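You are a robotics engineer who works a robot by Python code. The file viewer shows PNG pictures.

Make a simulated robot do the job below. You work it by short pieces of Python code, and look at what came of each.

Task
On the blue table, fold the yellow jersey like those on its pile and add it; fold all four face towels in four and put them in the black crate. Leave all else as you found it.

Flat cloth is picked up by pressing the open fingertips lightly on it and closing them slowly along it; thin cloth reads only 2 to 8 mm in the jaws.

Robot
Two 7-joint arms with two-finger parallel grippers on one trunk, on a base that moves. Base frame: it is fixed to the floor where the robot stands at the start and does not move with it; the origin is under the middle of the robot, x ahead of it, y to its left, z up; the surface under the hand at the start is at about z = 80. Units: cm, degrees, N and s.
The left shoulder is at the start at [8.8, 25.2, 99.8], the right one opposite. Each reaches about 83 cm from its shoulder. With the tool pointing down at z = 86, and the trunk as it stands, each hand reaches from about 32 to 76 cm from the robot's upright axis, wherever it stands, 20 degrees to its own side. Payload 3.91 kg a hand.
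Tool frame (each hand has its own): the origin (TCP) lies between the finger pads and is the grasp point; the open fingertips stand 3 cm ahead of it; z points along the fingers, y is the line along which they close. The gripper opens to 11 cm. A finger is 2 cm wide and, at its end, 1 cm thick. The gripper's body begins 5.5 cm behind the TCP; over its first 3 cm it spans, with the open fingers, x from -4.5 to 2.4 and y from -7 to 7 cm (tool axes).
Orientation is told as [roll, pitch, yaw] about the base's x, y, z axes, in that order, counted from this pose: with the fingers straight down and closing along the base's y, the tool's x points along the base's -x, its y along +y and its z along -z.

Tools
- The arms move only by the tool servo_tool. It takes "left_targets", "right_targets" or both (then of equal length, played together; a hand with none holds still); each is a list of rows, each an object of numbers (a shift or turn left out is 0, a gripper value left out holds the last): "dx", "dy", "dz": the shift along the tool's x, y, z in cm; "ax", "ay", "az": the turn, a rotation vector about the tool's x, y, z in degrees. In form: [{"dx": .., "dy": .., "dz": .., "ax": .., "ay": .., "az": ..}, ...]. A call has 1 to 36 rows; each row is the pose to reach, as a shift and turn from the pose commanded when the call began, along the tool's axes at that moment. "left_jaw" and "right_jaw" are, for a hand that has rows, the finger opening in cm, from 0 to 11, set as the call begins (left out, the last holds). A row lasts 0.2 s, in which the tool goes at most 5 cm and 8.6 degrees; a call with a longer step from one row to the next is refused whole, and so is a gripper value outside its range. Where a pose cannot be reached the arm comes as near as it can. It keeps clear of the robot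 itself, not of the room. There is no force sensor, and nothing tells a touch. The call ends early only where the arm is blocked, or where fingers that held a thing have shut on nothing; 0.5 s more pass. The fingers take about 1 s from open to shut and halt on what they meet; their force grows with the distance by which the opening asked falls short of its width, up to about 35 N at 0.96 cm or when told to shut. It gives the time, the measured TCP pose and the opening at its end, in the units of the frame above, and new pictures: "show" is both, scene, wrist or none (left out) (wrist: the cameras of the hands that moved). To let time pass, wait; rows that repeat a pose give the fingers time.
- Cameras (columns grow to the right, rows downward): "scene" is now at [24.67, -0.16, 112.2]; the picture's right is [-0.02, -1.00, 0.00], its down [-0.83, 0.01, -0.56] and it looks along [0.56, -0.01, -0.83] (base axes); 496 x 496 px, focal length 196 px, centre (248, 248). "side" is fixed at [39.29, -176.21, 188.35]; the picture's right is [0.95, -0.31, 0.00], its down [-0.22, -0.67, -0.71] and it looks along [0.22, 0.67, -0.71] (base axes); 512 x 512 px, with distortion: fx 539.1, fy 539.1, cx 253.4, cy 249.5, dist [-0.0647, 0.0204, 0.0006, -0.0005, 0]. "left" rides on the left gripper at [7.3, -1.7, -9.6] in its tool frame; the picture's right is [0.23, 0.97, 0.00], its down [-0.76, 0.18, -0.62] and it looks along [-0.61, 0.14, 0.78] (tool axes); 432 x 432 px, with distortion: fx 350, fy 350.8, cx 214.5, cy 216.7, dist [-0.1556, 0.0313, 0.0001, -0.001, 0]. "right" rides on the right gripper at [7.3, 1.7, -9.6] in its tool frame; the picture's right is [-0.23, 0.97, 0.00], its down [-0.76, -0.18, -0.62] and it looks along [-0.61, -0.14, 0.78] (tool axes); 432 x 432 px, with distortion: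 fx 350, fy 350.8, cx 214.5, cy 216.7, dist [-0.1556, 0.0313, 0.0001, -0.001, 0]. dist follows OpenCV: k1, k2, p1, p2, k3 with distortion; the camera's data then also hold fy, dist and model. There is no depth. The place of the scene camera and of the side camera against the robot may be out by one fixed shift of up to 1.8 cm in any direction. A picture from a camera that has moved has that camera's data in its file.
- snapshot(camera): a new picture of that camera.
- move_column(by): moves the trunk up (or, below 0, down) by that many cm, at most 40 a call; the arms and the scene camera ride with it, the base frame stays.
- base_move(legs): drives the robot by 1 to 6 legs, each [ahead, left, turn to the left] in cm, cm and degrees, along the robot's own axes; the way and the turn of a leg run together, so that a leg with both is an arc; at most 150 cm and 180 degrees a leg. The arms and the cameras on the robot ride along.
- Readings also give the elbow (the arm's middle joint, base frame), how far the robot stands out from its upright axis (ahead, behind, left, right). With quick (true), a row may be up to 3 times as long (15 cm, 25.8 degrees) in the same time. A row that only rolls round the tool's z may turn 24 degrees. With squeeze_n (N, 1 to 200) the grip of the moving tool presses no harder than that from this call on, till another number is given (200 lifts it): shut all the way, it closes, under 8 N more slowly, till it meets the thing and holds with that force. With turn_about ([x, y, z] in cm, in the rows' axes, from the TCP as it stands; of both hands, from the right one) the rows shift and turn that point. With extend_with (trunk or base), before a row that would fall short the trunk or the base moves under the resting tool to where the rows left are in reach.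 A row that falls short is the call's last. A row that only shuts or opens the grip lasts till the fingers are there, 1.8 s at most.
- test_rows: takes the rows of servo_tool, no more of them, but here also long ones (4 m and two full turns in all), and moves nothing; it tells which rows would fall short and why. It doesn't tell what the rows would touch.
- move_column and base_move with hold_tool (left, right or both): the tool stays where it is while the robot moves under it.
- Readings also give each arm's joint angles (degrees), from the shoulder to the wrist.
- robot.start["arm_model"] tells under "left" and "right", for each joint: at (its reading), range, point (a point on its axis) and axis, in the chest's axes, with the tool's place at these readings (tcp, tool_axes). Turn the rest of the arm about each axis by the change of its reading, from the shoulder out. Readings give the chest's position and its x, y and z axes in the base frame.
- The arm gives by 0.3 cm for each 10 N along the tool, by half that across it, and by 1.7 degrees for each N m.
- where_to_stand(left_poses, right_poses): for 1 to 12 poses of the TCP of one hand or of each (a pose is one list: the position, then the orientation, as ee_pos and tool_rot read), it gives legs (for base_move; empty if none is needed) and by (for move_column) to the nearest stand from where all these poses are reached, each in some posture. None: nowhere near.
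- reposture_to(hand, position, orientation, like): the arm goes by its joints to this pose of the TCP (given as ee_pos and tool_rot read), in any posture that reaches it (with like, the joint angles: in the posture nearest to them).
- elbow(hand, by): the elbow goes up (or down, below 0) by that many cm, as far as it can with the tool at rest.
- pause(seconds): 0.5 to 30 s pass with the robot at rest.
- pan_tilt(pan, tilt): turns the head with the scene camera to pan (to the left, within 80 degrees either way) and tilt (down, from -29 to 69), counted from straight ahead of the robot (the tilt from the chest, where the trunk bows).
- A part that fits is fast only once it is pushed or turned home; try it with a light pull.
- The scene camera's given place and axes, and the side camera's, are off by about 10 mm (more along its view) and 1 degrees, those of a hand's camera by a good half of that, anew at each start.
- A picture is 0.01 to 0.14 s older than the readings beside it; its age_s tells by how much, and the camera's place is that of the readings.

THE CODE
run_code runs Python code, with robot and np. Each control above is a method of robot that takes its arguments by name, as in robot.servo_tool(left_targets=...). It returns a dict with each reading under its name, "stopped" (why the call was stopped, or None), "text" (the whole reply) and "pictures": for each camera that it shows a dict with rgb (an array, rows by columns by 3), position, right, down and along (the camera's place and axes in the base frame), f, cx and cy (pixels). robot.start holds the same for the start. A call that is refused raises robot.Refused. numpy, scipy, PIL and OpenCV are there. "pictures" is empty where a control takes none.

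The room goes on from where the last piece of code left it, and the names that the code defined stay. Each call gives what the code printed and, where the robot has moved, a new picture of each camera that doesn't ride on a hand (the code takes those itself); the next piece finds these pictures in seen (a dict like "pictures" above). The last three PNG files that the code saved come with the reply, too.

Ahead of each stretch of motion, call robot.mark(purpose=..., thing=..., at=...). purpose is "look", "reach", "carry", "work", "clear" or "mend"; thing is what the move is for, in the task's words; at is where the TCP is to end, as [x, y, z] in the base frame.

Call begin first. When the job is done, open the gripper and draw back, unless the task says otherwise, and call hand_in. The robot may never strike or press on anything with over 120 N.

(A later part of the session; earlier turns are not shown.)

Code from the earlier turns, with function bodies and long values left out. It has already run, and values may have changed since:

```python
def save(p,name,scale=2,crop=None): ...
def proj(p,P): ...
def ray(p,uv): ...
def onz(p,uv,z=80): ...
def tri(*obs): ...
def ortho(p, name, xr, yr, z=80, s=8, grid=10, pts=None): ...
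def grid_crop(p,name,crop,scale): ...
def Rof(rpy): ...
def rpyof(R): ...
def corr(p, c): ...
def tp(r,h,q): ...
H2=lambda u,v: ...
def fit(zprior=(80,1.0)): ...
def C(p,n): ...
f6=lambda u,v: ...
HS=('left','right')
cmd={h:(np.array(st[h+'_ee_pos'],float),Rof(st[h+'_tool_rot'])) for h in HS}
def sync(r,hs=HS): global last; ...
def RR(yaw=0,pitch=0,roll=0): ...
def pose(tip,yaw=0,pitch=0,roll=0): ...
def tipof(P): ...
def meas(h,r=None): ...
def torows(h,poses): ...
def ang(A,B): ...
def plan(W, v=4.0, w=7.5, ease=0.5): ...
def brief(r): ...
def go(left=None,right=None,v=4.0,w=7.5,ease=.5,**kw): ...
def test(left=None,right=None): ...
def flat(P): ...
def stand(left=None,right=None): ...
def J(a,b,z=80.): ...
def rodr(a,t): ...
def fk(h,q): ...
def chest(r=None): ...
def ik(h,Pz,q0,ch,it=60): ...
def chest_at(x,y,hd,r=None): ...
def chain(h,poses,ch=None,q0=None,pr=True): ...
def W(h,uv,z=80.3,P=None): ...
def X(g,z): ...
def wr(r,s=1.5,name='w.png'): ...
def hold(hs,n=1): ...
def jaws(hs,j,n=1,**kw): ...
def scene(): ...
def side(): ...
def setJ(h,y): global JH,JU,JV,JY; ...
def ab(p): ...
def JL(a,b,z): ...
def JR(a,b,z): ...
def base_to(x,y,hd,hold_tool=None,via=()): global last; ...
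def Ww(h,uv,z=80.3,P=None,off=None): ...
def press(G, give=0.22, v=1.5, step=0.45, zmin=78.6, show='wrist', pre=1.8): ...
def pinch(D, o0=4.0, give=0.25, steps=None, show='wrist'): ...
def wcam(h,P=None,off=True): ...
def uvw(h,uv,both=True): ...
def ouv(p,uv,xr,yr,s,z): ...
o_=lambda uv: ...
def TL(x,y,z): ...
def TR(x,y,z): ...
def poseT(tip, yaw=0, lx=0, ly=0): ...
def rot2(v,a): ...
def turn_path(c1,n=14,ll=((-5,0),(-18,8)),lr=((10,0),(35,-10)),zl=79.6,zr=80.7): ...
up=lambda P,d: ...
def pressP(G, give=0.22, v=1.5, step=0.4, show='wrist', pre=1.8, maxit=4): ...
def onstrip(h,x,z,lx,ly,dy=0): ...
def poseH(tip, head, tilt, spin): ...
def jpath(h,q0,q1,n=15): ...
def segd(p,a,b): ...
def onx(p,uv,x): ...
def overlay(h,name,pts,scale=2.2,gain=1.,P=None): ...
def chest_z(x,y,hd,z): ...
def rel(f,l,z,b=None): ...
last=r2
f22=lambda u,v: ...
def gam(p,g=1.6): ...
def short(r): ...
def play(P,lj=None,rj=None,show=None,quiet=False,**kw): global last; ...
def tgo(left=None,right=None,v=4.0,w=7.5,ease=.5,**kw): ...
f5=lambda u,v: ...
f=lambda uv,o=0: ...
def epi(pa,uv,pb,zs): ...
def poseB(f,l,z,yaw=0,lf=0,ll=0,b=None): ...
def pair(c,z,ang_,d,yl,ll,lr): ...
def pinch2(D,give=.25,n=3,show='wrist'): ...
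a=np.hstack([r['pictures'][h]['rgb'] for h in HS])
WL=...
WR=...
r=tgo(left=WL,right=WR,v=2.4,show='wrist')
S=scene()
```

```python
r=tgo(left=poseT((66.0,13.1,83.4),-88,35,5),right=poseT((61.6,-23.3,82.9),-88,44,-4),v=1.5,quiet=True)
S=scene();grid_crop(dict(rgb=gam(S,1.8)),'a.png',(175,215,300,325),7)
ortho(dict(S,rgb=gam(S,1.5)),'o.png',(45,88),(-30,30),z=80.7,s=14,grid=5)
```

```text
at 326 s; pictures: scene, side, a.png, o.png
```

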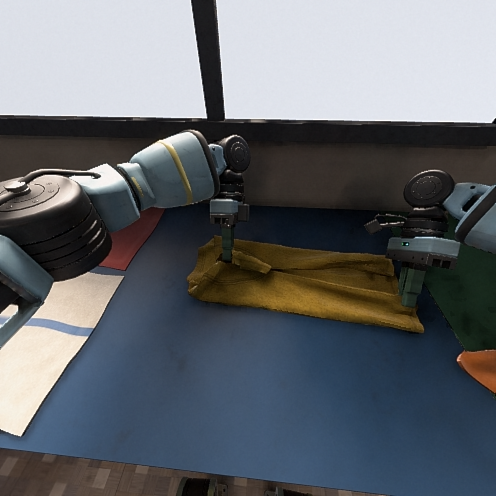

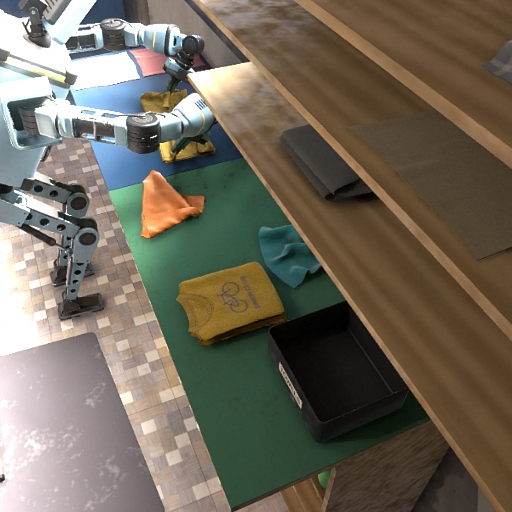

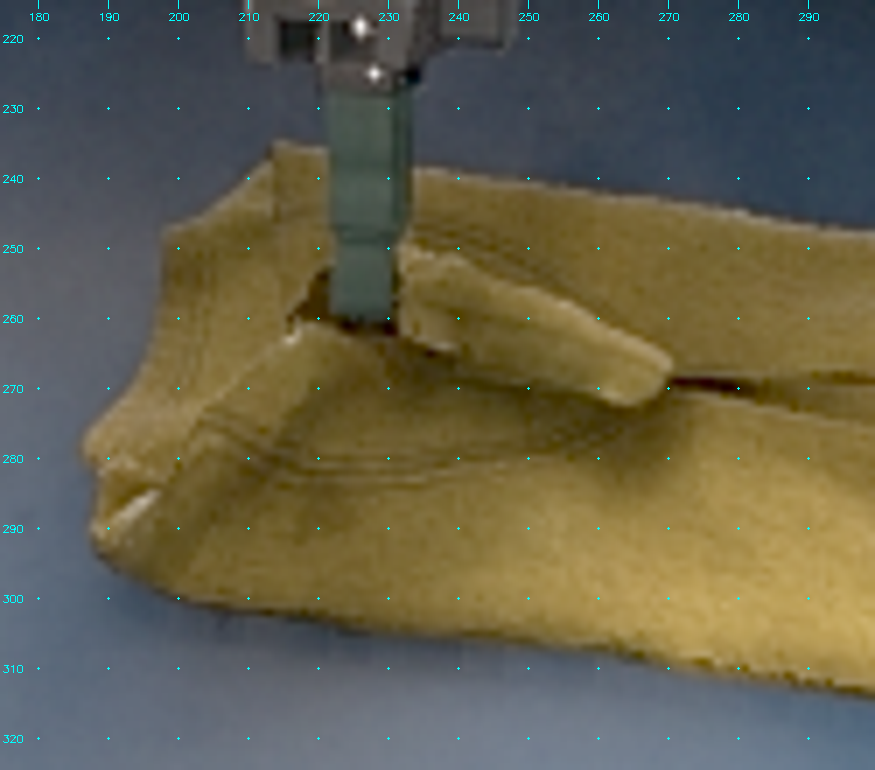

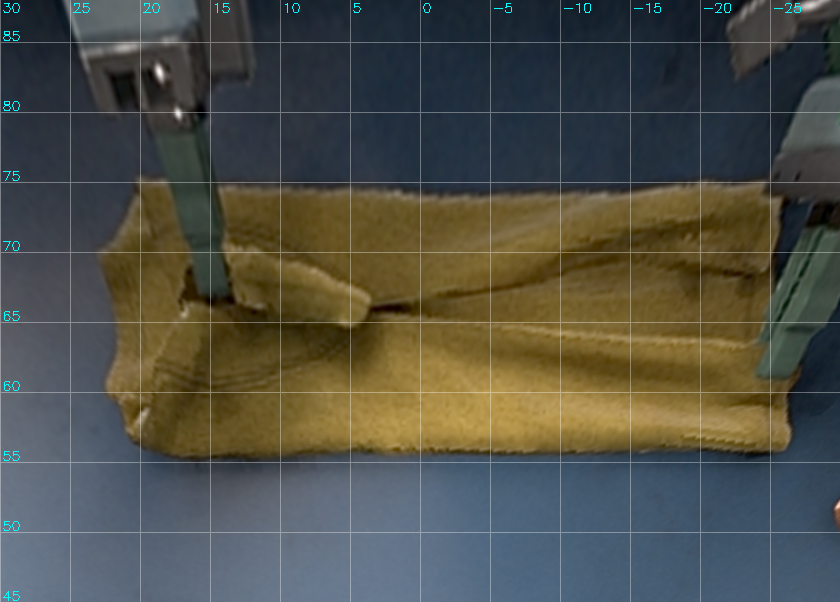

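```python
robot.mark(purpose="clear",thing="yellow jersey",at=[62,22,98])
jaws(HS,2.4,quiet=True)
WL=[poseT((68.0,13.1,85.2),-88,32,5),poseT((62,22,96),-60,0,10)]
WR=[poseT((63.6,-23.5,84.6),-88,40,-4),poseT((68,-32,94),-50,5,-10)]
r=tgo(left=WL,right=WR,v=3.5)
S=scene();ortho(dict(S,rgb=gam(S,1.5)),'o.png',(45,88),(-30,30),z=80.7,s=16,grid=5)
qL=[130,20,-90,100,100,-85,60];qR=[120,20,-85,70,90,-75,-120]
for z in (105,112):
  for b in [(15,-25,15),(15,-22,25)]:
    ch=chest_z(*b,z);print('pick',b,z)
    chain('left',[poseT((58.6,-24,80),0,-6,-5),poseT((58.6,-10,96),0,-8,0)],ch,qL)
    chain('right',[poseT((74.3,-24,80.5),180,0,-5),poseT((74.3,-10,96),180,0,0)],ch,qR)
  for b in [(16,-3,25),(16,3,20)]:
    ch=chest_z(*b,z);print('place',b,z)
    chain('left',[poseT((58.6,8,96),0,-8,0),poseT((58.6,19,84),0,-8,35)],ch,qL)
    chain('right',[poseT((74.3,8,96),180,0,0),poseT((74.3,19,84),180,-5,30)],ch,qR)
```

```text
t=329.3 stopped=None base=[12.49, 0.74, 5.1]
 left tip [61.99 22.   95.84] rot [-5.0, -8.8, -59.5] open 2.38  tcp-cmd [-0.02  0.01 -0.16]
 right tip [ 68.15 -32.11  93.85] rot [2.4, 10.6, -50.1] open 2.38  tcp-cmd [ 0.15 -0.09 -0.14]
pick (15, -25, 15) 105
left [ 59. -24.  80.] q [129.  -6. -99.  92.  89. -84.  83.] err 0.0 elbow [ 49.   4. 107.] wrist [ 56. -26. 102.]
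left [ 59. -10.  96.] q [141.  21. -87. 106. 102. -92.  71.] err 0.0 elbow [ 43.  18. 114.] wrist [ 56. -10. 118.]
right [ 74. -24.  80.] q [ 121.   32.  -90.   89.   90.  -84. -108.] err 0.0 elbow [ 62. -54. 103.] wrist [ 74. -26. 102.]
right [ 74. -10.  96.] q [ 138.    1.  -92.   51.  104.  -98. -114.] err 0.0 elbow [ 59. -37. 113.] wrist [ 74. -10. 118.]
pick (15, -22, 25) 105
left [ 59. -24.  80.] q [124. -23. -95.  76.  86. -88.  74.] err 0.0 elbow [ 45.   3. 105.] wrist [ 56. -26. 102.]
left [ 59. -10.  96.] q [ 159.    2. -106.   93.  120.  -72.   59.] err 0.0 elbow [ 37.  14. 123.] wrist [ 56. -10. 118.]
right [ 74. -24.  80.] q [ 120.   54.  -89.  103.   90.  -84. -105.] err 0.0 elbow [ 63. -55. 103.] wrist [ 74. -26. 102.]
right [ 74. -10.  96.] q [ 140.   25.  -93.   76.  104.  -98. -103.] err 0.0 elbow [ 65. -39. 113.] wrist [ 74. -10. 118.]
place (16, -3, 25) 105
left [59.  8. 96.] q [141.   3. -85.  95. 102. -91.  68.] err 0.0 elbow [ 42.  35. 115.] wrist [ 56.   8. 118.]
left [59. 19. 84.] q [113.  35. -81. 104. 104. -65.  39.] err 0.0 elbow [ 31.  50. 100.] wrist [ 56.  32. 102.]
right [74.  8. 96.] q [ 140.   27.  -93.   81.  105.  -97. -101.] err 0.0 elbow [ 66. -21. 113.] wrist [ 74.   8. 118.]
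right [74. 19. 84.] q [ 122.  -23.  -94.   12.   73. -111. -124.] err 0.7 elbow [ 54.   4. 104.] wrist [ 72.  29. 103.]
place (16, 3, 20) 105
left [59.  8. 96.] q [142.  -0. -86.  94. 102. -91.  75.] err 0.0 elbow [ 45.  37. 115.] wrist [ 56.   8. 118.]
left [59. 19. 84.] q [114.  36. -83. 111.  99. -61.  52.] err 0.0 elbow [ 36.  55. 100.] wrist [ 56.  32. 102.]
right [74.  8. 96.] q [ 141.   29.  -93.   84.  105.  -97. -104.] err 0.0 elbow [ 64. -21. 113.] wrist [ 74.   8. 118.]
right [74. 19. 84.] q [ 129.  -14. -114.   36.   98. -107. -115.] err 0.0 elbow [ 58.   3. 106.] wrist [ 72.  30. 103.]
pick (15, -25, 15) 112
left [ 59. -24.  80.] q [ 117.   -7. -106.   88.   84.  -78.   82.] err 0.0 elbow [ 48.   3. 110.] wrist [ 56. -26. 102.]
left [ 59. -10.  96.] q [132.  21. -95. 107.  96. -84.  71.] err 0.0 elbow [ 42.  18. 119.] wrist [ 56. -10. 118.]
right [ 74. -24.  80.] q [ 110.   29.  -94.   83.   87.  -77. -112.] err 0.0 elbow [ 61. -53. 107.] wrist [ 74. -26. 102.]
right [ 74. -10.  96.] q [ 124.    1.  -90.   52.   95.  -95. -114.] err 0.0 elbow [ 59. -37. 115.] wrist [ 74. -10. 118.]
pick (15, -22, 25) 112
left [ 59. -24.  80.] q [ 109.  -23. -100.   71.   78.  -84.   71.] err 0.0 elbow [ 43.   2. 107.] wrist [ 56. -26. 102.]
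left [ 59. -10.  96.] q [ 159.   -6. -123.   95.  129.  -54.   53.] err 0.0 elbow [ 36.   9. 132.] wrist [ 56. -10. 118.]
right [ 74. -24.  80.] q [ 109.   51.  -95.   98.   85.  -76. -107.] err 0.0 elbow [ 63. -54. 108.] wrist [ 74. -26. 102.]
right [ 74. -10.  96.] q [ 124.   25.  -89.   77.   95.  -95. -103.] err 0.0 elbow [ 65. -39. 115.] wrist [ 74. -10. 118.]
place (16, -3, 25) 112
left [59.  8. 96.] q [130.   3. -93.  97.  96. -84.  68.] err 0.0 elbow [ 41.  35. 119.] wrist [ 56.   8. 118.]
left [59. 19. 84.] q [104.  34. -89.  99. 103. -58.  32.] err 0.0 elbow [ 31.  49. 105.] wrist [ 56.  32. 102.]
right [74.  8. 96.] q [ 124.   27.  -90.   81.   96.  -95. -101.] err 0.0 elbow [ 66. -22. 115.] wrist [ 74.   8. 118.]
right [74. 19. 84.] q [ 110.  -23.  -95.   11.   71. -102. -123.] err 1.9 elbow [ 52.   3. 107.] wrist [ 71.  28. 104.]
place (16, 3, 20) 112
left [59.  8. 96.] q [131.  -0. -93.  96.  96. -84.  76.] err 0.0 elbow [ 45.  37. 119.] wrist [ 56.   8. 118.]
left [59. 19. 84.] q [105.  34. -92. 106.  97. -53.  46.] err 0.0 elbow [ 35.  54. 105.] wrist [ 56.  32. 102.]
right [74.  8. 96.] q [ 124.   29.  -90.   84.   96.  -95. -104.] err 0.0 elbow [ 64. -21. 115.] wrist [ 74.   8. 118.]
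right [74. 19. 84.] q [ 110.  -23. -100.   13.   74. -104. -125.] err 0.1 elbow [ 53.   6. 107.] wrist [ 72.  30. 103.]
at 329 s; pictures: scene, side, o.png
```

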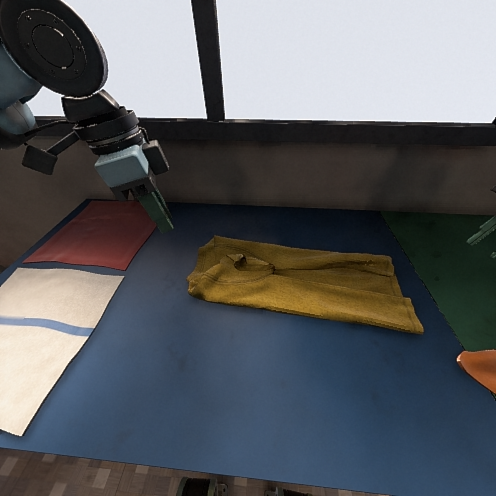

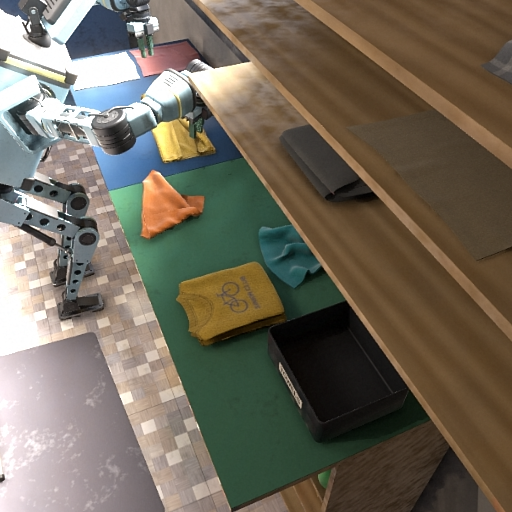

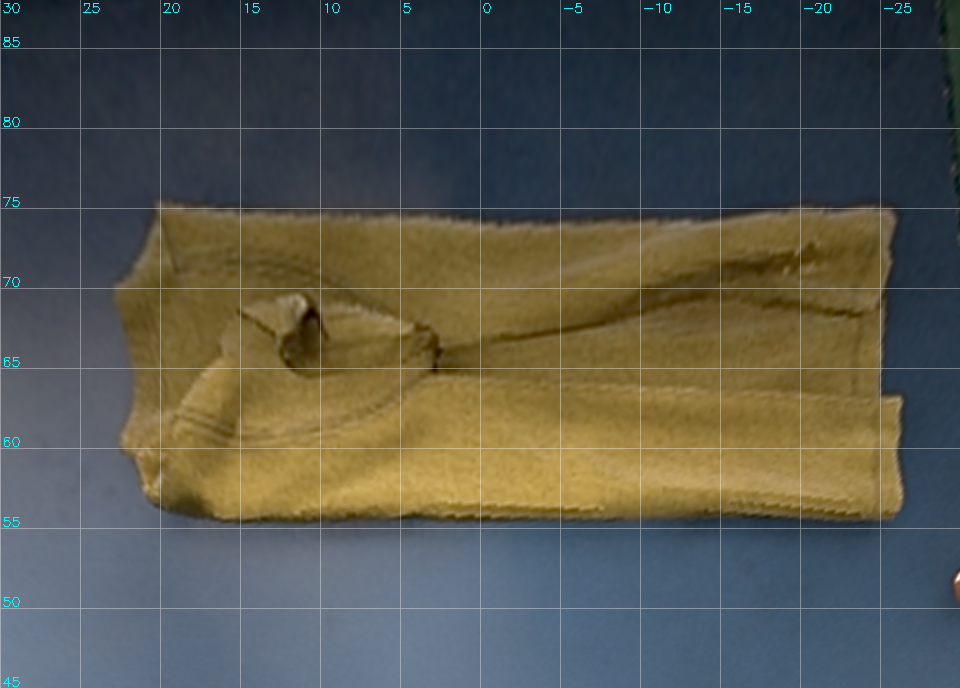

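```python
def frombase(P,b,b0=None):
    b0=b0 or last['robot x, y, heading'];Rz=rodr([0,0,1],np.radians(b0[2]-b[2]))
    return (Rz@(P[0]-[b[0],b[1],0])+[b0[0],b0[1],0],Rz@P[1])
B=(15,-23,13)
HL=poseT((58.6,-24.5,87.5),0,-9,-3);HR=poseT((74.2,-24.3,87.5),180,4,-3)
hl=frombase(HL,B);hr=frombase(HR,B);print(tipof(hl),tipof(hr))
WL=[poseT((60,16,94),-40,-4,6),poseT((59,6,91),-20,-8,2),hl]
WR=[poseT((71,-25,94),25,4,-8),poseT((73,-16,92),100,4,-5),hr]
chain('left',WL);chain('right',WR)
robot.mark(purpose="reach",thing="yellow jersey",at=[74.2,-24.3,90])
def plan_spin(W,**k): return plan(W,**k)
Pn=plan({'left':WL,'right':WR});print(len(Pn['left']))
```

```text
[55.47004578 -6.7383464  87.5       ] [70.94948231 -8.68437943 87.5       ]
left [60. 16. 94.] q [143.  34. -94. 107. 106. -85.  27.] err 0.0 elbow [ 44.  46. 114.] wrist [ 58.  18. 116.]
left [59.  6. 91.] q [144.  17. -98. 105. 101. -80.  62.] err 0.0 elbow [ 48.  36. 116.] wrist [ 56.   7. 113.]
left [55. -7. 88.] q [ 143.   -7. -100.   93.  100.  -79.   85.] err 0.0 elbow [ 49.  23. 115.] wrist [ 52.  -7. 109.]
right [ 71. -25.  94.] q [139.  50. -94.  84. 108. -97.  16.] err 0.0 elbow [ 47. -45. 110.] wrist [ 73. -28. 116.]
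right [ 73. -16.  92.] q [134.  37. -90.  79. 103. -96. -51.] err 0.0 elbow [ 52. -38. 109.] wrist [ 75. -18. 114.]
right [71. -9. 88.] q [ 128.   30.  -89.   83.   99.  -93. -113.] err 0.0 elbow [ 54. -35. 107.] wrist [ 72. -10. 109.]
34
at 329 s; pictures: none, as the robot has not moved
```

```python
WL=[poseT((60,10,92),-28,-6,4)];WR=[poseT((72,-21,93),60,4,-6)]
r=tgo(left=WL,right=WR,w=8.2,ease=0,lj=4.6,rj=4.2,quiet=True)
r=tgo(left=[hl],right=[hr],w=8.2,ease=0)
r=base_to(*B)
PW={h:robot.snapshot(camera=h)['pictures'][h] for h in HS}
save(np.hstack([PW[h]['rgb'] for h in HS]),'w.png',1.5)
L=wcam('left',PW,off=False);R_=wcam('right',PW,off=False)
ortho(dict(L,rgb=gam(L,1.2)),'o.png',(52,72),(-32,-16),z=80.3,s=36,grid=2)
ortho(dict(R_,rgb=gam(R_,1.4)),'o2.png',(62,82),(-32,-16),z=80.9,s=36,grid=2)
print(last['right_elbow'])
```

```text
t=335.8 stopped=None base=[12.49, 0.74, 5.1]
 left tip [55.55 -6.8  87.42] rot [2.8, -9.1, -7.9] open 4.59  tcp-cmd [ 0.08 -0.05 -0.08]
 right tip [71.12 -8.78 87.29] rot [-2.7, -3.9, 172.1] open 4.19  tcp-cmd [ 0.16 -0.08 -0.21]
[[-1.2564556839963887, -23.85817953636061, 7.9]]
t=338.4 stopped=None base=[14.52, -22.93, 12.8]
 left tip [ 58.7  -24.75  87.41] rot [2.8, -9.0, -0.3] open 4.59  tcp-cmd [0. 0. 0.]
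 right tip [ 74.36 -24.68  87.25] rot [-2.7, -3.9, 179.6] open 4.19  tcp-cmd [0. 0. 0.]
[60.7, -52.5, 106.2]
at 338 s; pictures: scene, side, w.png, o.png, o2.png
```

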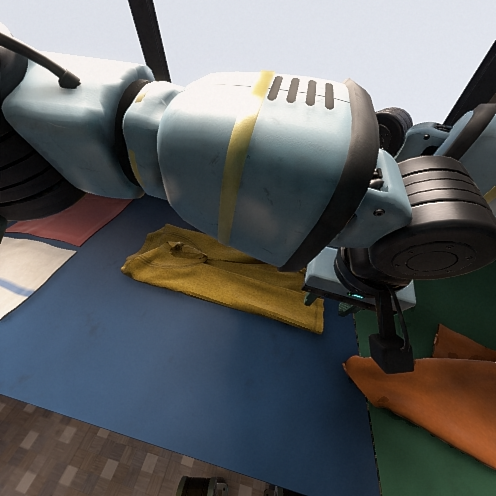

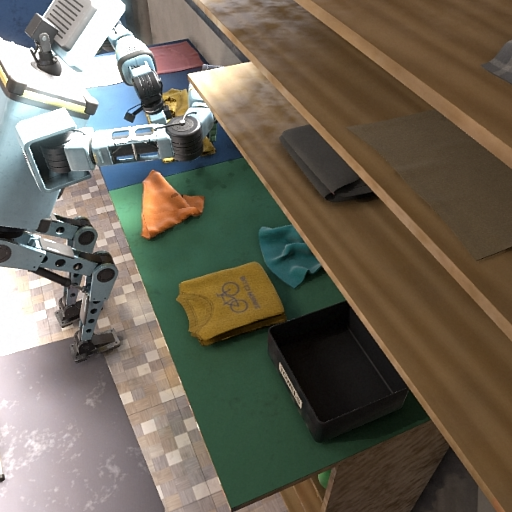

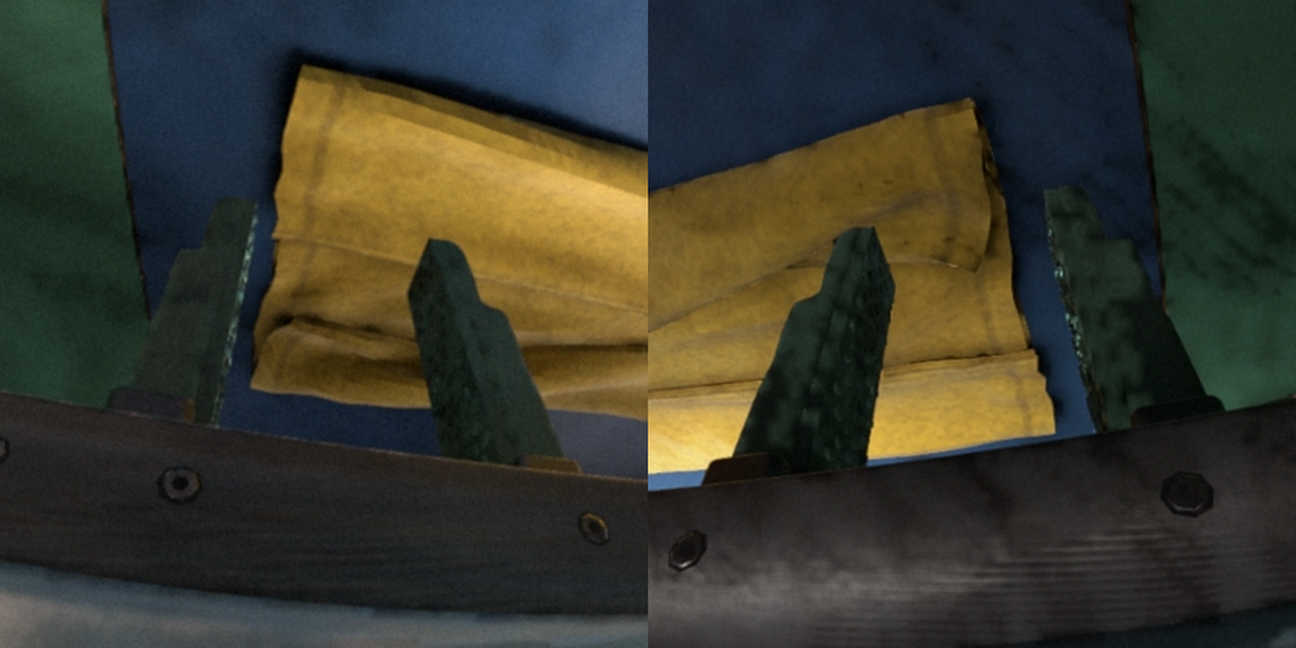

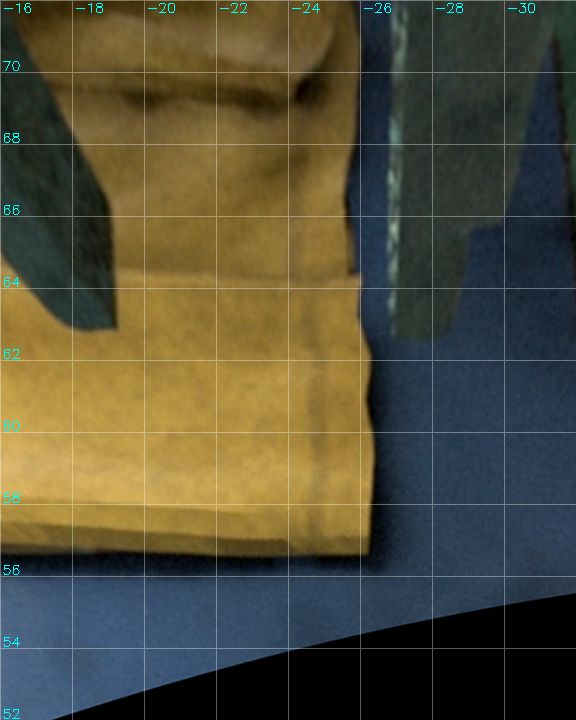

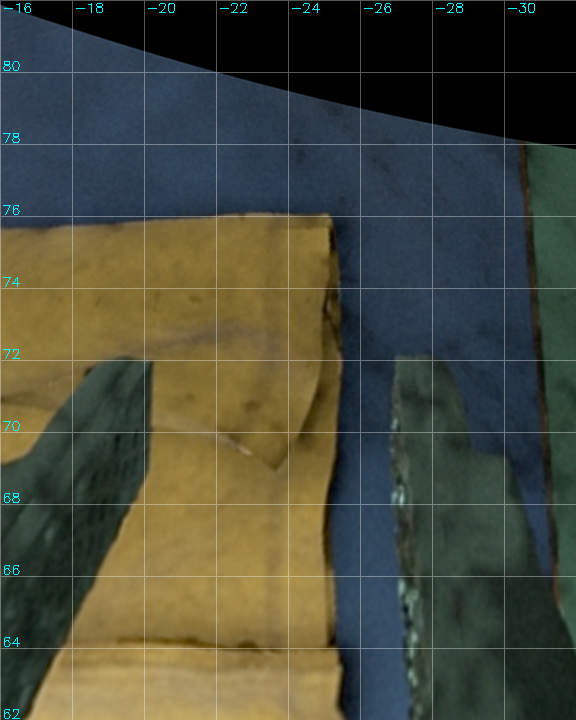

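```python
GL=poseT((58.9,-24.9,80.15),0,-8,-6.5);GR=poseT((73.8,-24.0,80.7),180,3,-6.5)
print(test([GL],[GR]))
play(plan({'left':[up(GL,3)],'right':[up(GR,3)]}),lj=4.0,rj=3.9,quiet=True)
r=pressP({'left':GL,'right':GR},pre=1.2);a=np.hstack([r['pictures'][h]['rgb'] for h in HS])
save(gam(a,1.2),'w.png',1.5)
```

```text
every row is in reach
t=340.2 stopped=None base=[14.51, -22.91, 12.8]
 left tip [ 58.81 -24.86  80.23] rot [6.3, -8.3, -0.4] open 3.94  tcp-cmd [-0.1   0.05  0.3 ]
 right tip [ 73.75 -23.92  80.73] rot [-6.4, -2.9, -179.7] open 3.92  tcp-cmd [-0.06  0.09  0.25]
at 340 s; pictures: scene, side, w.png
```

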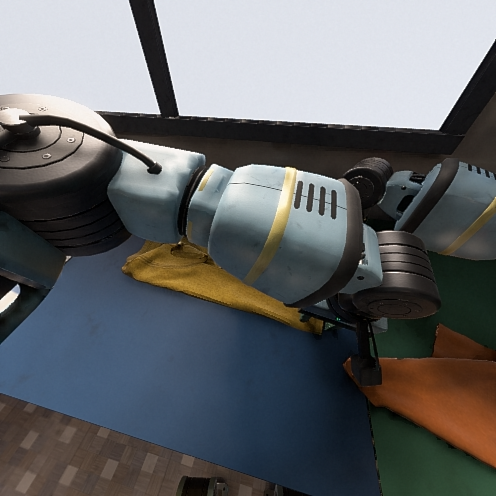

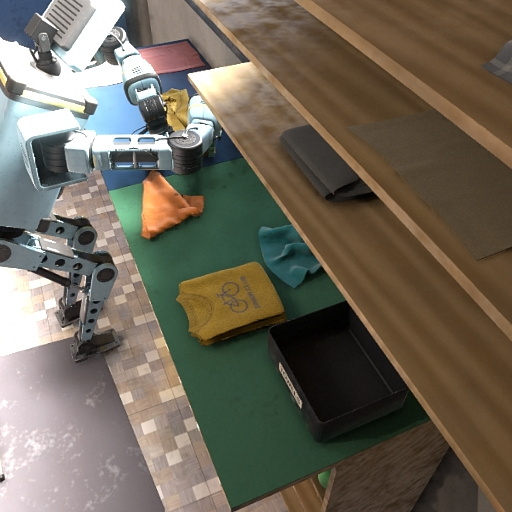

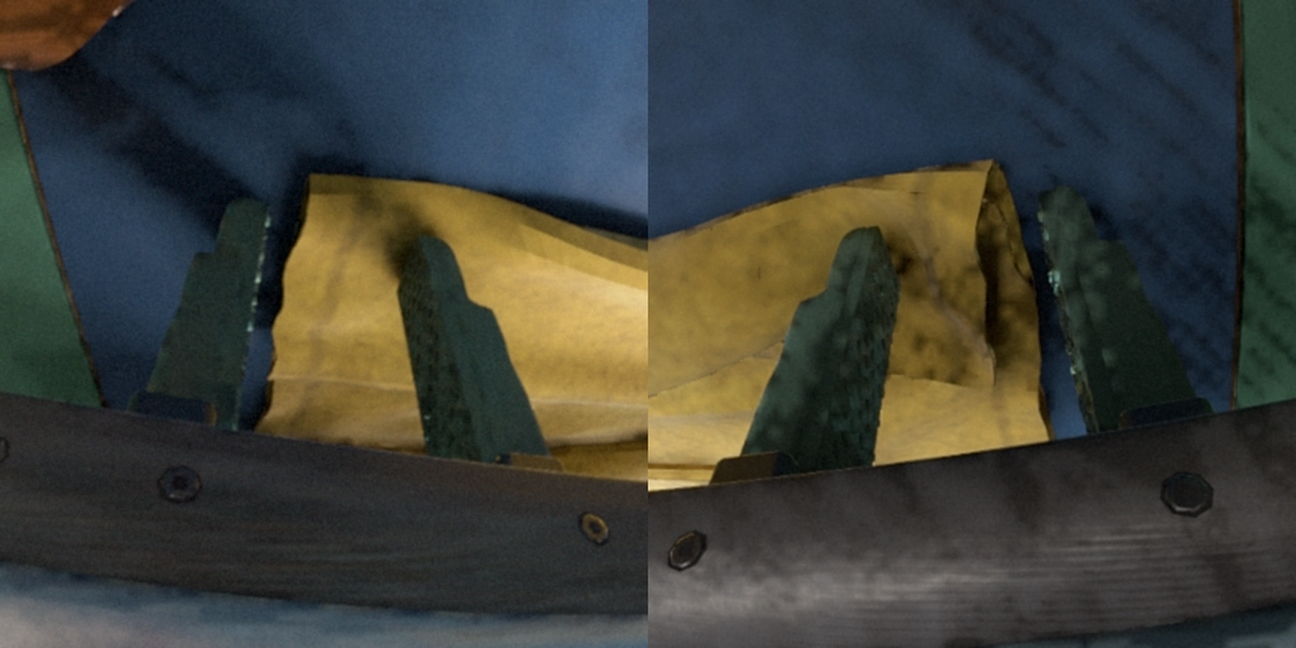

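```python
r=pinch2({'left':[0,1.45],'right':[0,1.45]},give=.3);a=np.hstack([r['pictures'][h]['rgb'] for h in HS])
robot.mark(purpose="work",thing="yellow jersey",at=[58.9,18,86])
WL=[poseT((58.9,-21.8,85.5),0,-8,-3),poseT((58.9,-15.5,92.5),0,-8,3)]
WR=[poseT((73.8,-21.0,86.0),180,3,-3),poseT((73.8,-14.7,93.0),180,2,2)]
chain('left',WL);chain('right',WR)
r=tgo(left=WL,right=WR,v=2.8,show='wrist')
save(gam(np.vstack([a,np.hstack([r['pictures'][h]['rgb'] for h in HS])]),1.2),'w.png',1.2)
```

```text
t=342.8 stopped=None base=[14.51, -22.91, 12.8]
 left tip [ 58.79 -23.53  80.25] rot [6.6, -8.3, -0.4] open 0.49  tcp-cmd [-0.12 -0.08  0.32]
 right tip [ 73.74 -22.53  80.84] rot [-6.7, -2.7, -179.6] open 0.70  tcp-cmd [-0.08  0.01  0.41]
left [ 59. -22.  86.] q [ 139.   -2. -101.   96.   97.  -79.   84.] err 0.0 elbow [ 49.   7. 113.] wrist [ 56. -23. 107.]
left [ 59. -16.  92.] q [144.  13. -95. 104. 102. -80.  78.] err 0.0 elbow [ 46.  15. 116.] wrist [ 56. -14. 114.]
right [ 74. -21.  86.] q [ 124.   25.  -86.   81.   94.  -93. -111.] err 0.0 elbow [ 61. -50. 105.] wrist [ 75. -22. 108.]
right [ 74. -15.  93.] q [ 136.   10.  -93.   65.  102.  -97. -112.] err 0.0 elbow [ 60. -41. 112.] wrist [ 75. -14. 115.]
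t=344.5 stopped=None base=[14.51, -22.91, 12.8]
 left tip [ 58.84 -15.47  92.49] rot [-3.2, -8.0, 0.1] open 0.46  tcp-cmd [-0.06  0.04 -0.01]
 right tip [ 73.64 -14.69  93.06] rot [1.8, -2.0, -179.8] open 0.55  tcp-cmd [-0.16 -0.    0.06]
at 345 s; pictures: scene, side, w.png
```

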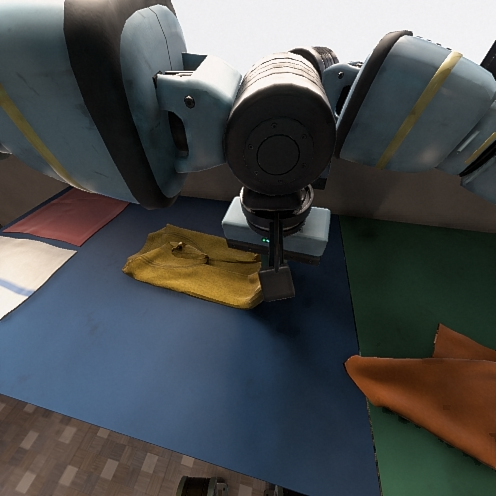

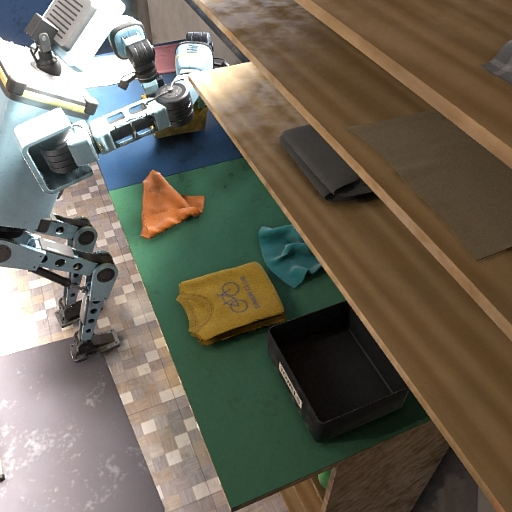

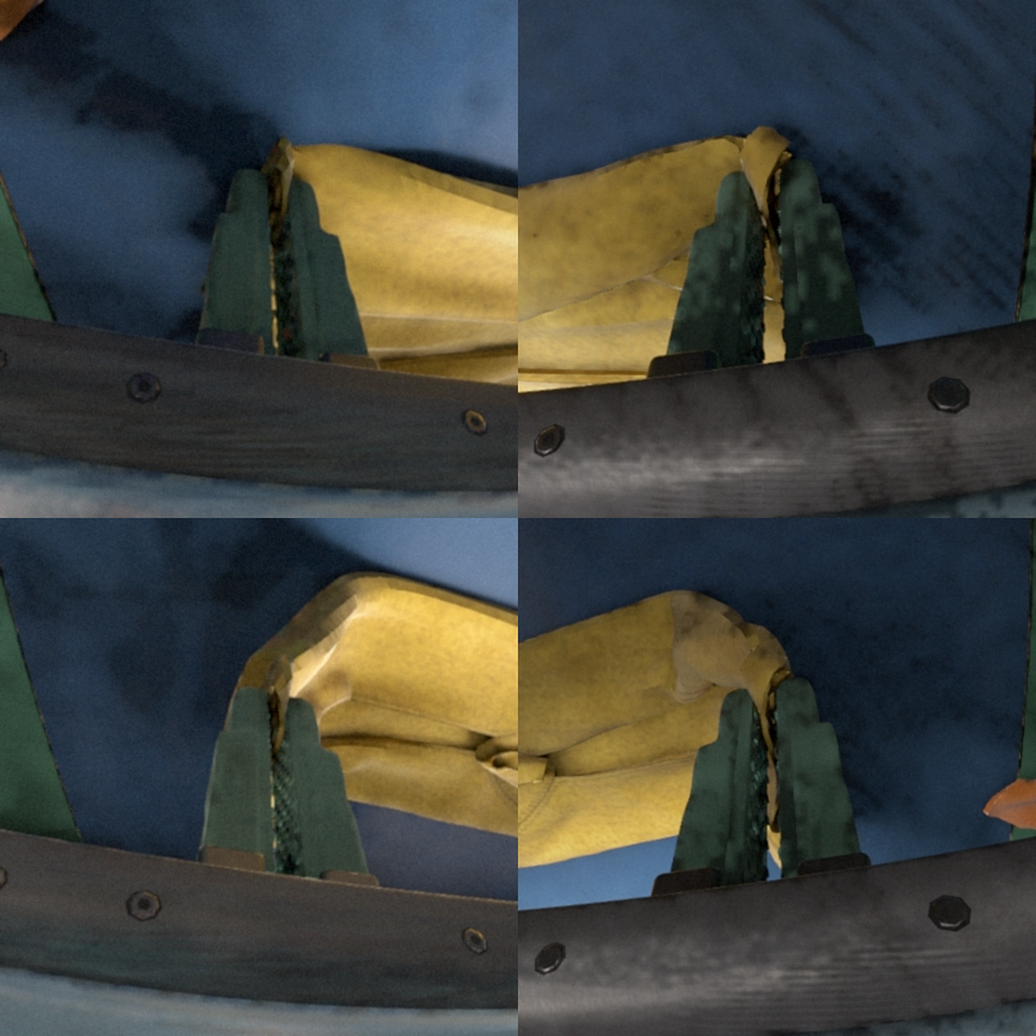

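```python
b=last['robot x, y, heading']
r=base_to(b[0],b[1]+27.3,b[2])
PW={h:robot.snapshot(camera=h)['pictures'][h] for h in HS}
save(gam(np.hstack([PW[h]['rgb'] for h in HS]),1.2),'w.png',1.5)
L=wcam('left',PW,off=False);R_=wcam('right',PW,off=False)
ortho(dict(L,rgb=gam(L,1.2)),'o.png',(52,80),(-6,26),z=80.3,s=26,grid=2)
ortho(dict(R_,rgb=gam(R_,1.4)),'o2.png',(52,80),(-6,26),z=80.9,s=26,grid=2)
```

```text
[[6.048273985011457, 26.62157737254188, 0.0]]
t=347.8 stopped=None base=[14.62, 4.21, 13.2]
 left tip [58.82 11.77 92.53] rot [-3.0, -7.9, 0.4] open 0.46  tcp-cmd [0. 0. 0.]
 right tip [73.65 12.56 93.06] rot [1.8, -1.9, -179.6] open 0.55  tcp-cmd [0. 0. 0.]
at 348 s; pictures: scene, side, w.png, o.png, o2.png
```

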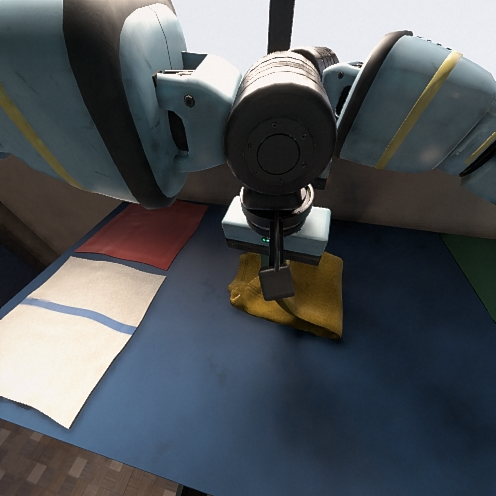

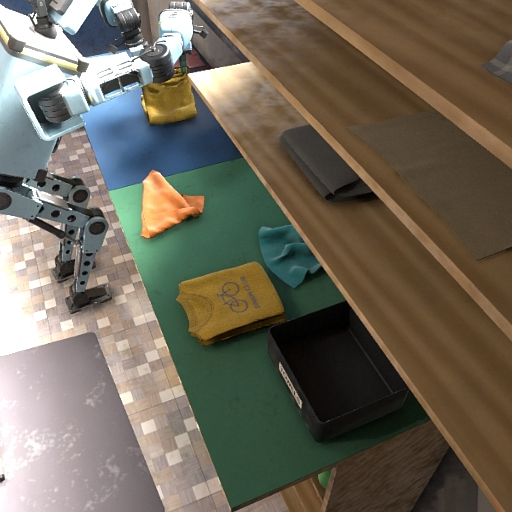

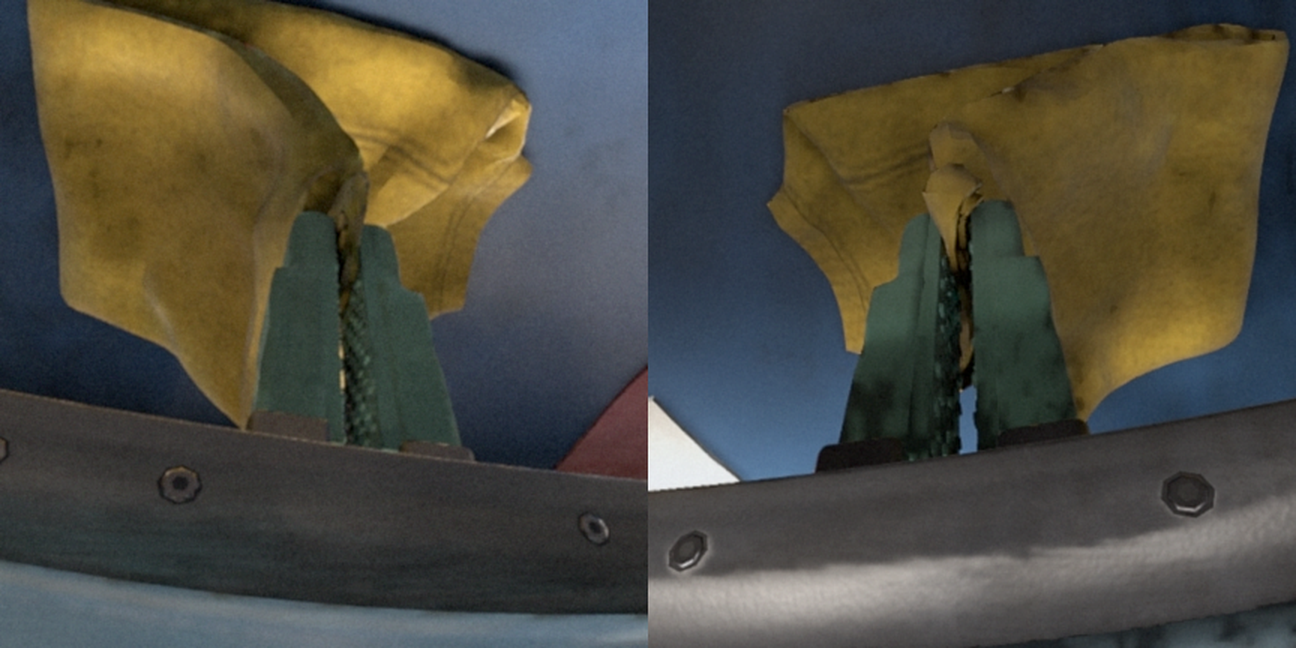

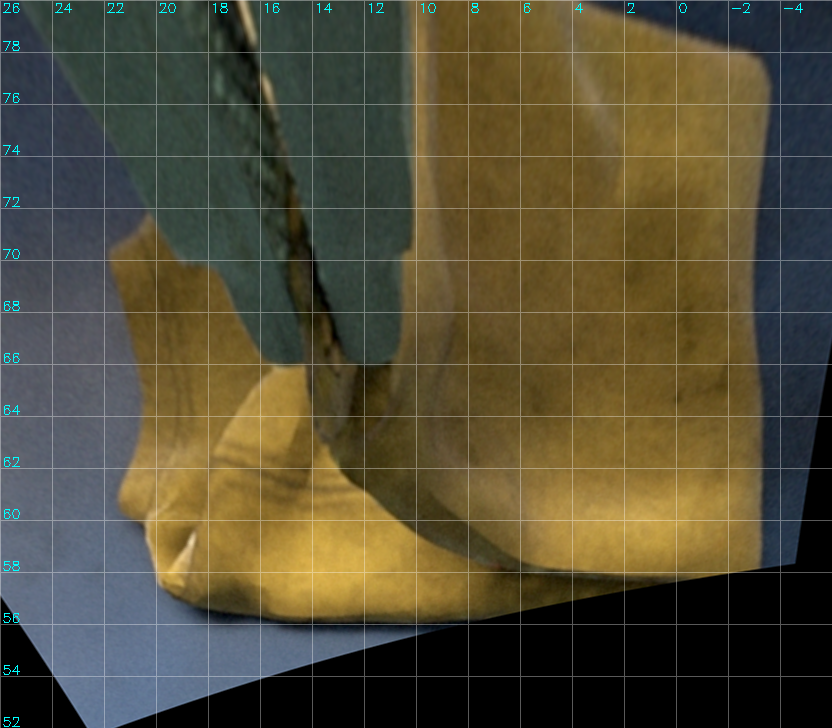

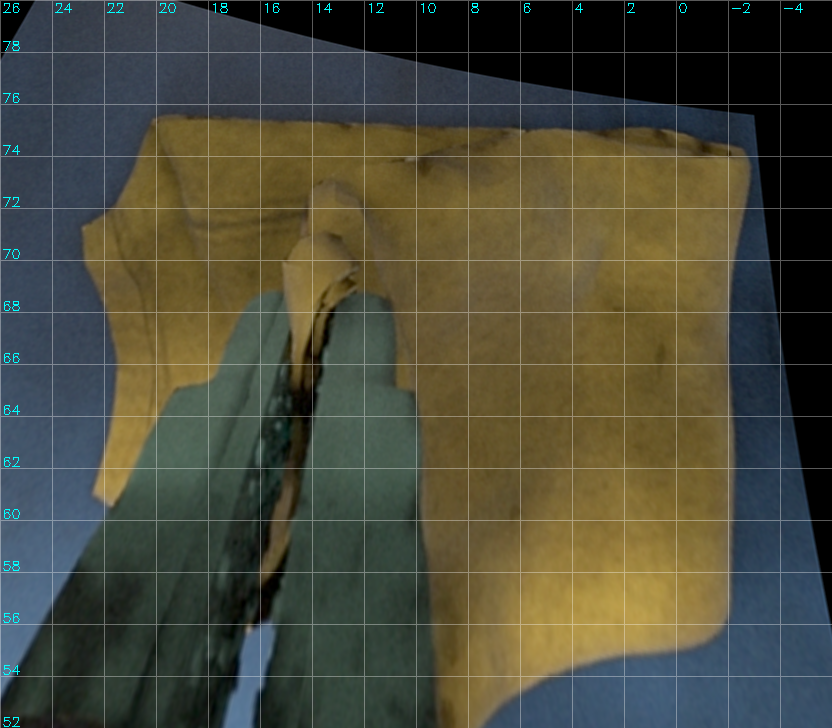

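```python
WL=[poseT((58.6,15.2,87.3),0,-8,8),poseT((58.5,17.1,82.2),0,-8,12)]
WR=[poseT((73.4,16.1,87.8),180,2,8),poseT((73.2,18.0,82.7),180,2,12)]
chain('left',WL);chain('right',WR)
r=tgo(left=WL,right=WR,v=2.2,show='wrist');wr(r)
Sd=side();grid_crop(dict(rgb=gam(Sd,1.0)),'c.png',(120,50,220,140),8)
S=scene();grid_crop(dict(rgb=gam(S,1.8)),'a.png',(200,220,370,360),5)
```

```text
left [59. 15. 87.] q [138.  22. -99. 112.  96. -73.  76.] err 0.0 elbow [ 45.  47. 112.] wrist [ 56.  18. 109.]
left [58. 17. 82.] q [ 132.   27. -102.  115.   90.  -66.   74.] err 0.0 elbow [ 44.  50. 109.] wrist [ 55.  22. 104.]
right [73. 16. 88.] q [ 131.   -0.  -96.   54.   99.  -98. -113.] err 0.0 elbow [ 60.  -8. 109.] wrist [ 74.  19. 110.]
right [73. 18. 83.] q [ 127.   -8. -100.   44.   97.  -97. -116.] err 0.0 elbow [ 58.  -4. 106.] wrist [ 74.  23. 104.]
t=349.6 stopped=None base=[14.62, 4.25, 13.2]
 left tip [58.47 17.14 82.2 ] rot [-12.0, -7.8, 0.9] open 0.46  tcp-cmd [-0.03  0.04  0.  ]
 right tip [73.16 18.07 82.75] rot [11.9, -1.8, 179.9] open 0.55  tcp-cmd [-0.05  0.07  0.05]
at 350 s; pictures: scene, side, w.png, c.png, a.png
```

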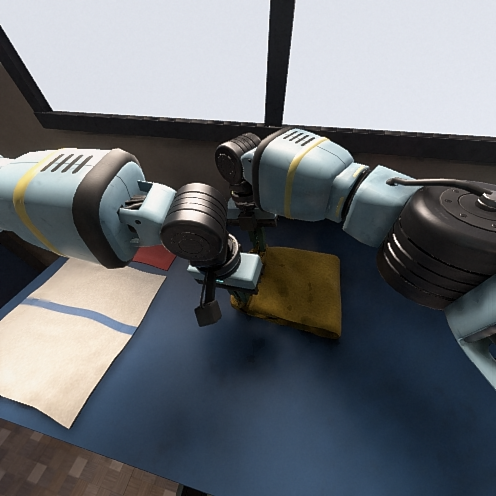

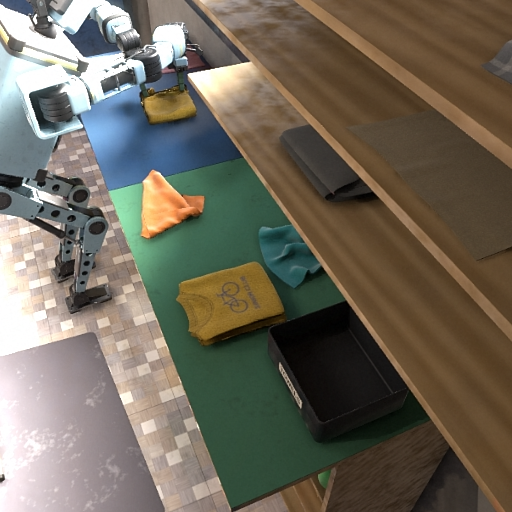

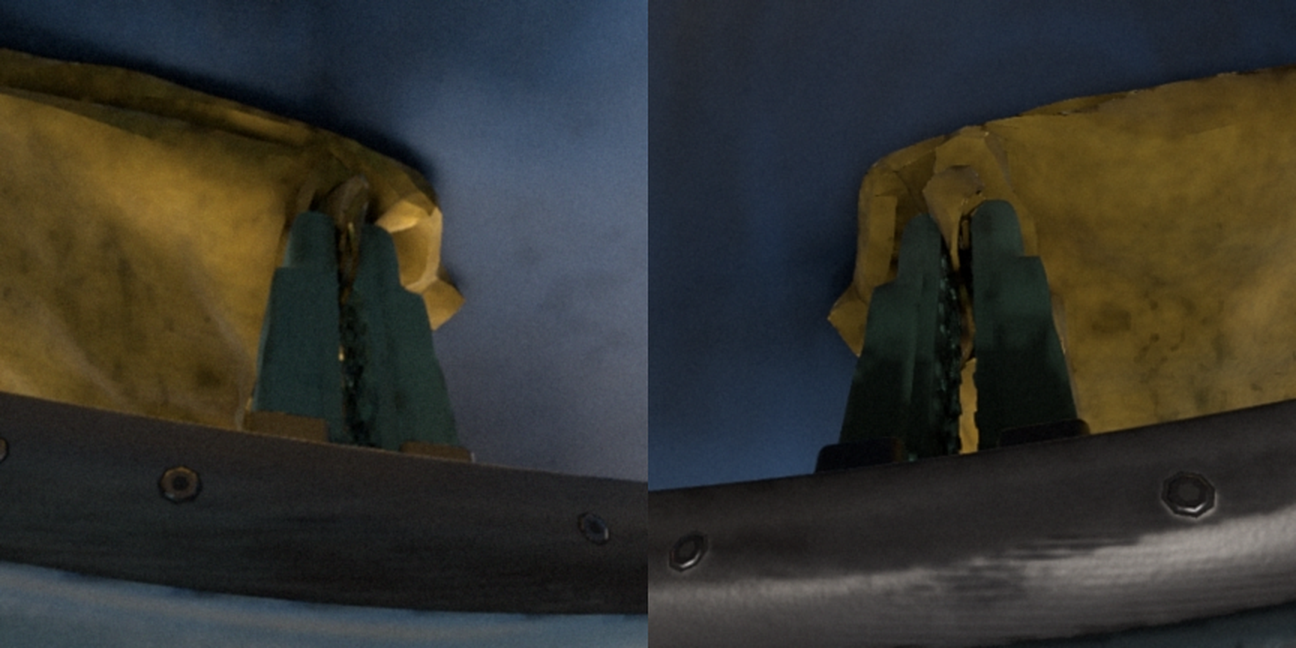

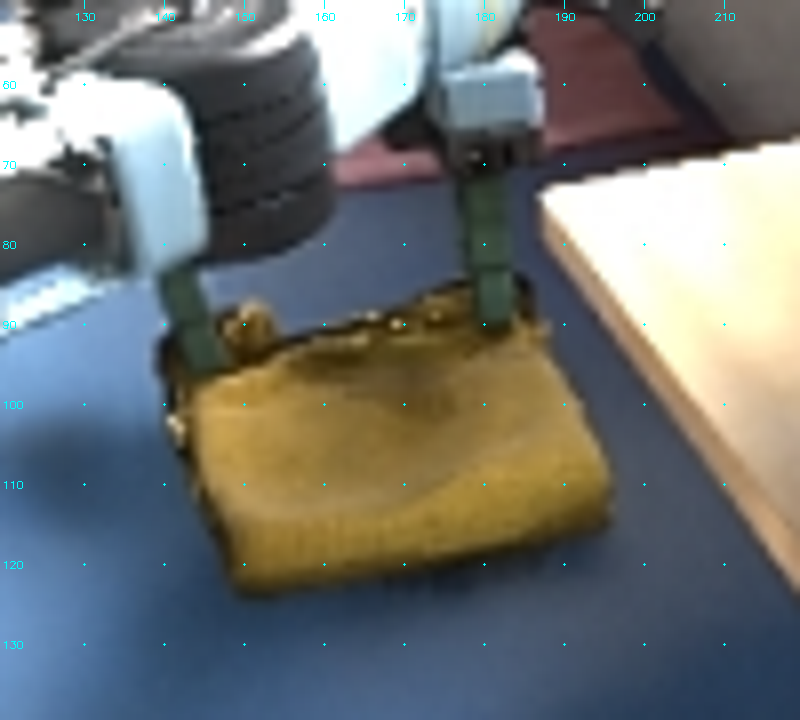

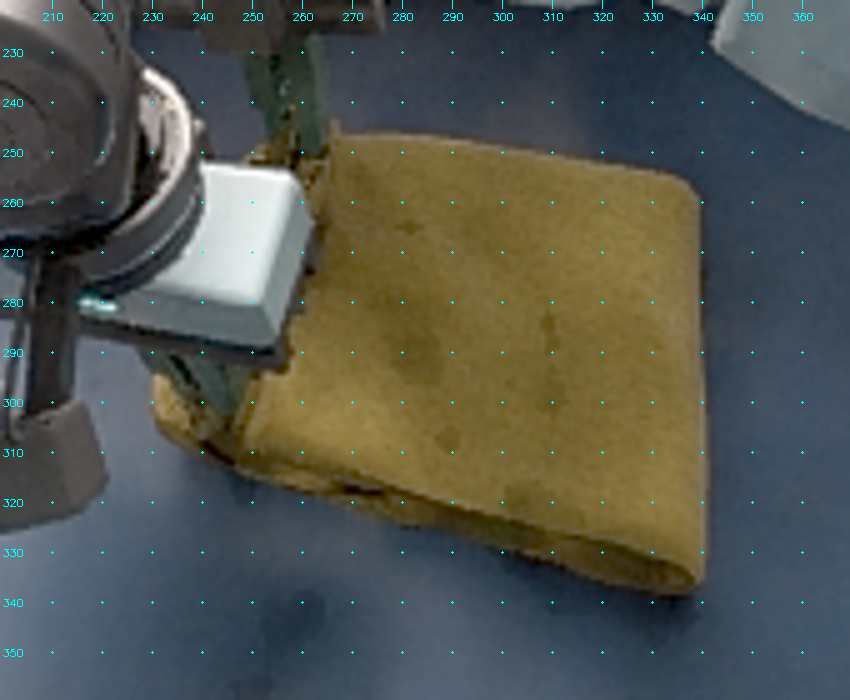

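```python
robot.mark(purpose="reach",thing="yellow jersey",at=[58.5,19,83.3])
r=play(plan({'left':[poseT((58.5,17.2,81.3),0,-8,11)],'right':[poseT((73.2,18.1,81.9),180,2,11)]}),quiet=True)
r=play({'left':[poseT((58.5,18.1,81.3),0,-8,11),poseT((58.5,19.05,81.3),0,-8,11)],'right':[poseT((73.2,19.0,81.9),180,2,11),poseT((73.2,19.9,81.9),180,2,11)]},lj=4.3,rj=4.3,show='wrist')
a=np.hstack([r['pictures'][h]['rgb'] for h in HS]);save(gam(a,1.3),'w.png',1.5)
L=wcam('left',off=False);R_=wcam('right',off=False)
ortho(dict(L,rgb=gam(L,1.2)),'o.png',(53,65),(12,26),z=80.0,s=45,grid=1)
ortho(dict(R_,rgb=gam(R_,1.6)),'o2.png',(66,78),(12,26),z=80.6,s=45,grid=1)
```

```text
t=351.5 stopped=None base=[14.62, 4.25, 13.2]
 left tip [58.46 19.07 81.29] rot [-11.1, -8.0, 0.8] open 4.28  tcp-cmd [-0.05  0.02 -0.01]
 right tip [73.12 20.01 81.91] rot [11.0, -2.2, 179.9] open 4.28  tcp-cmd [-0.07  0.11  0.01]
at 352 s; pictures: scene, side, w.png, o.png, o2.png
```

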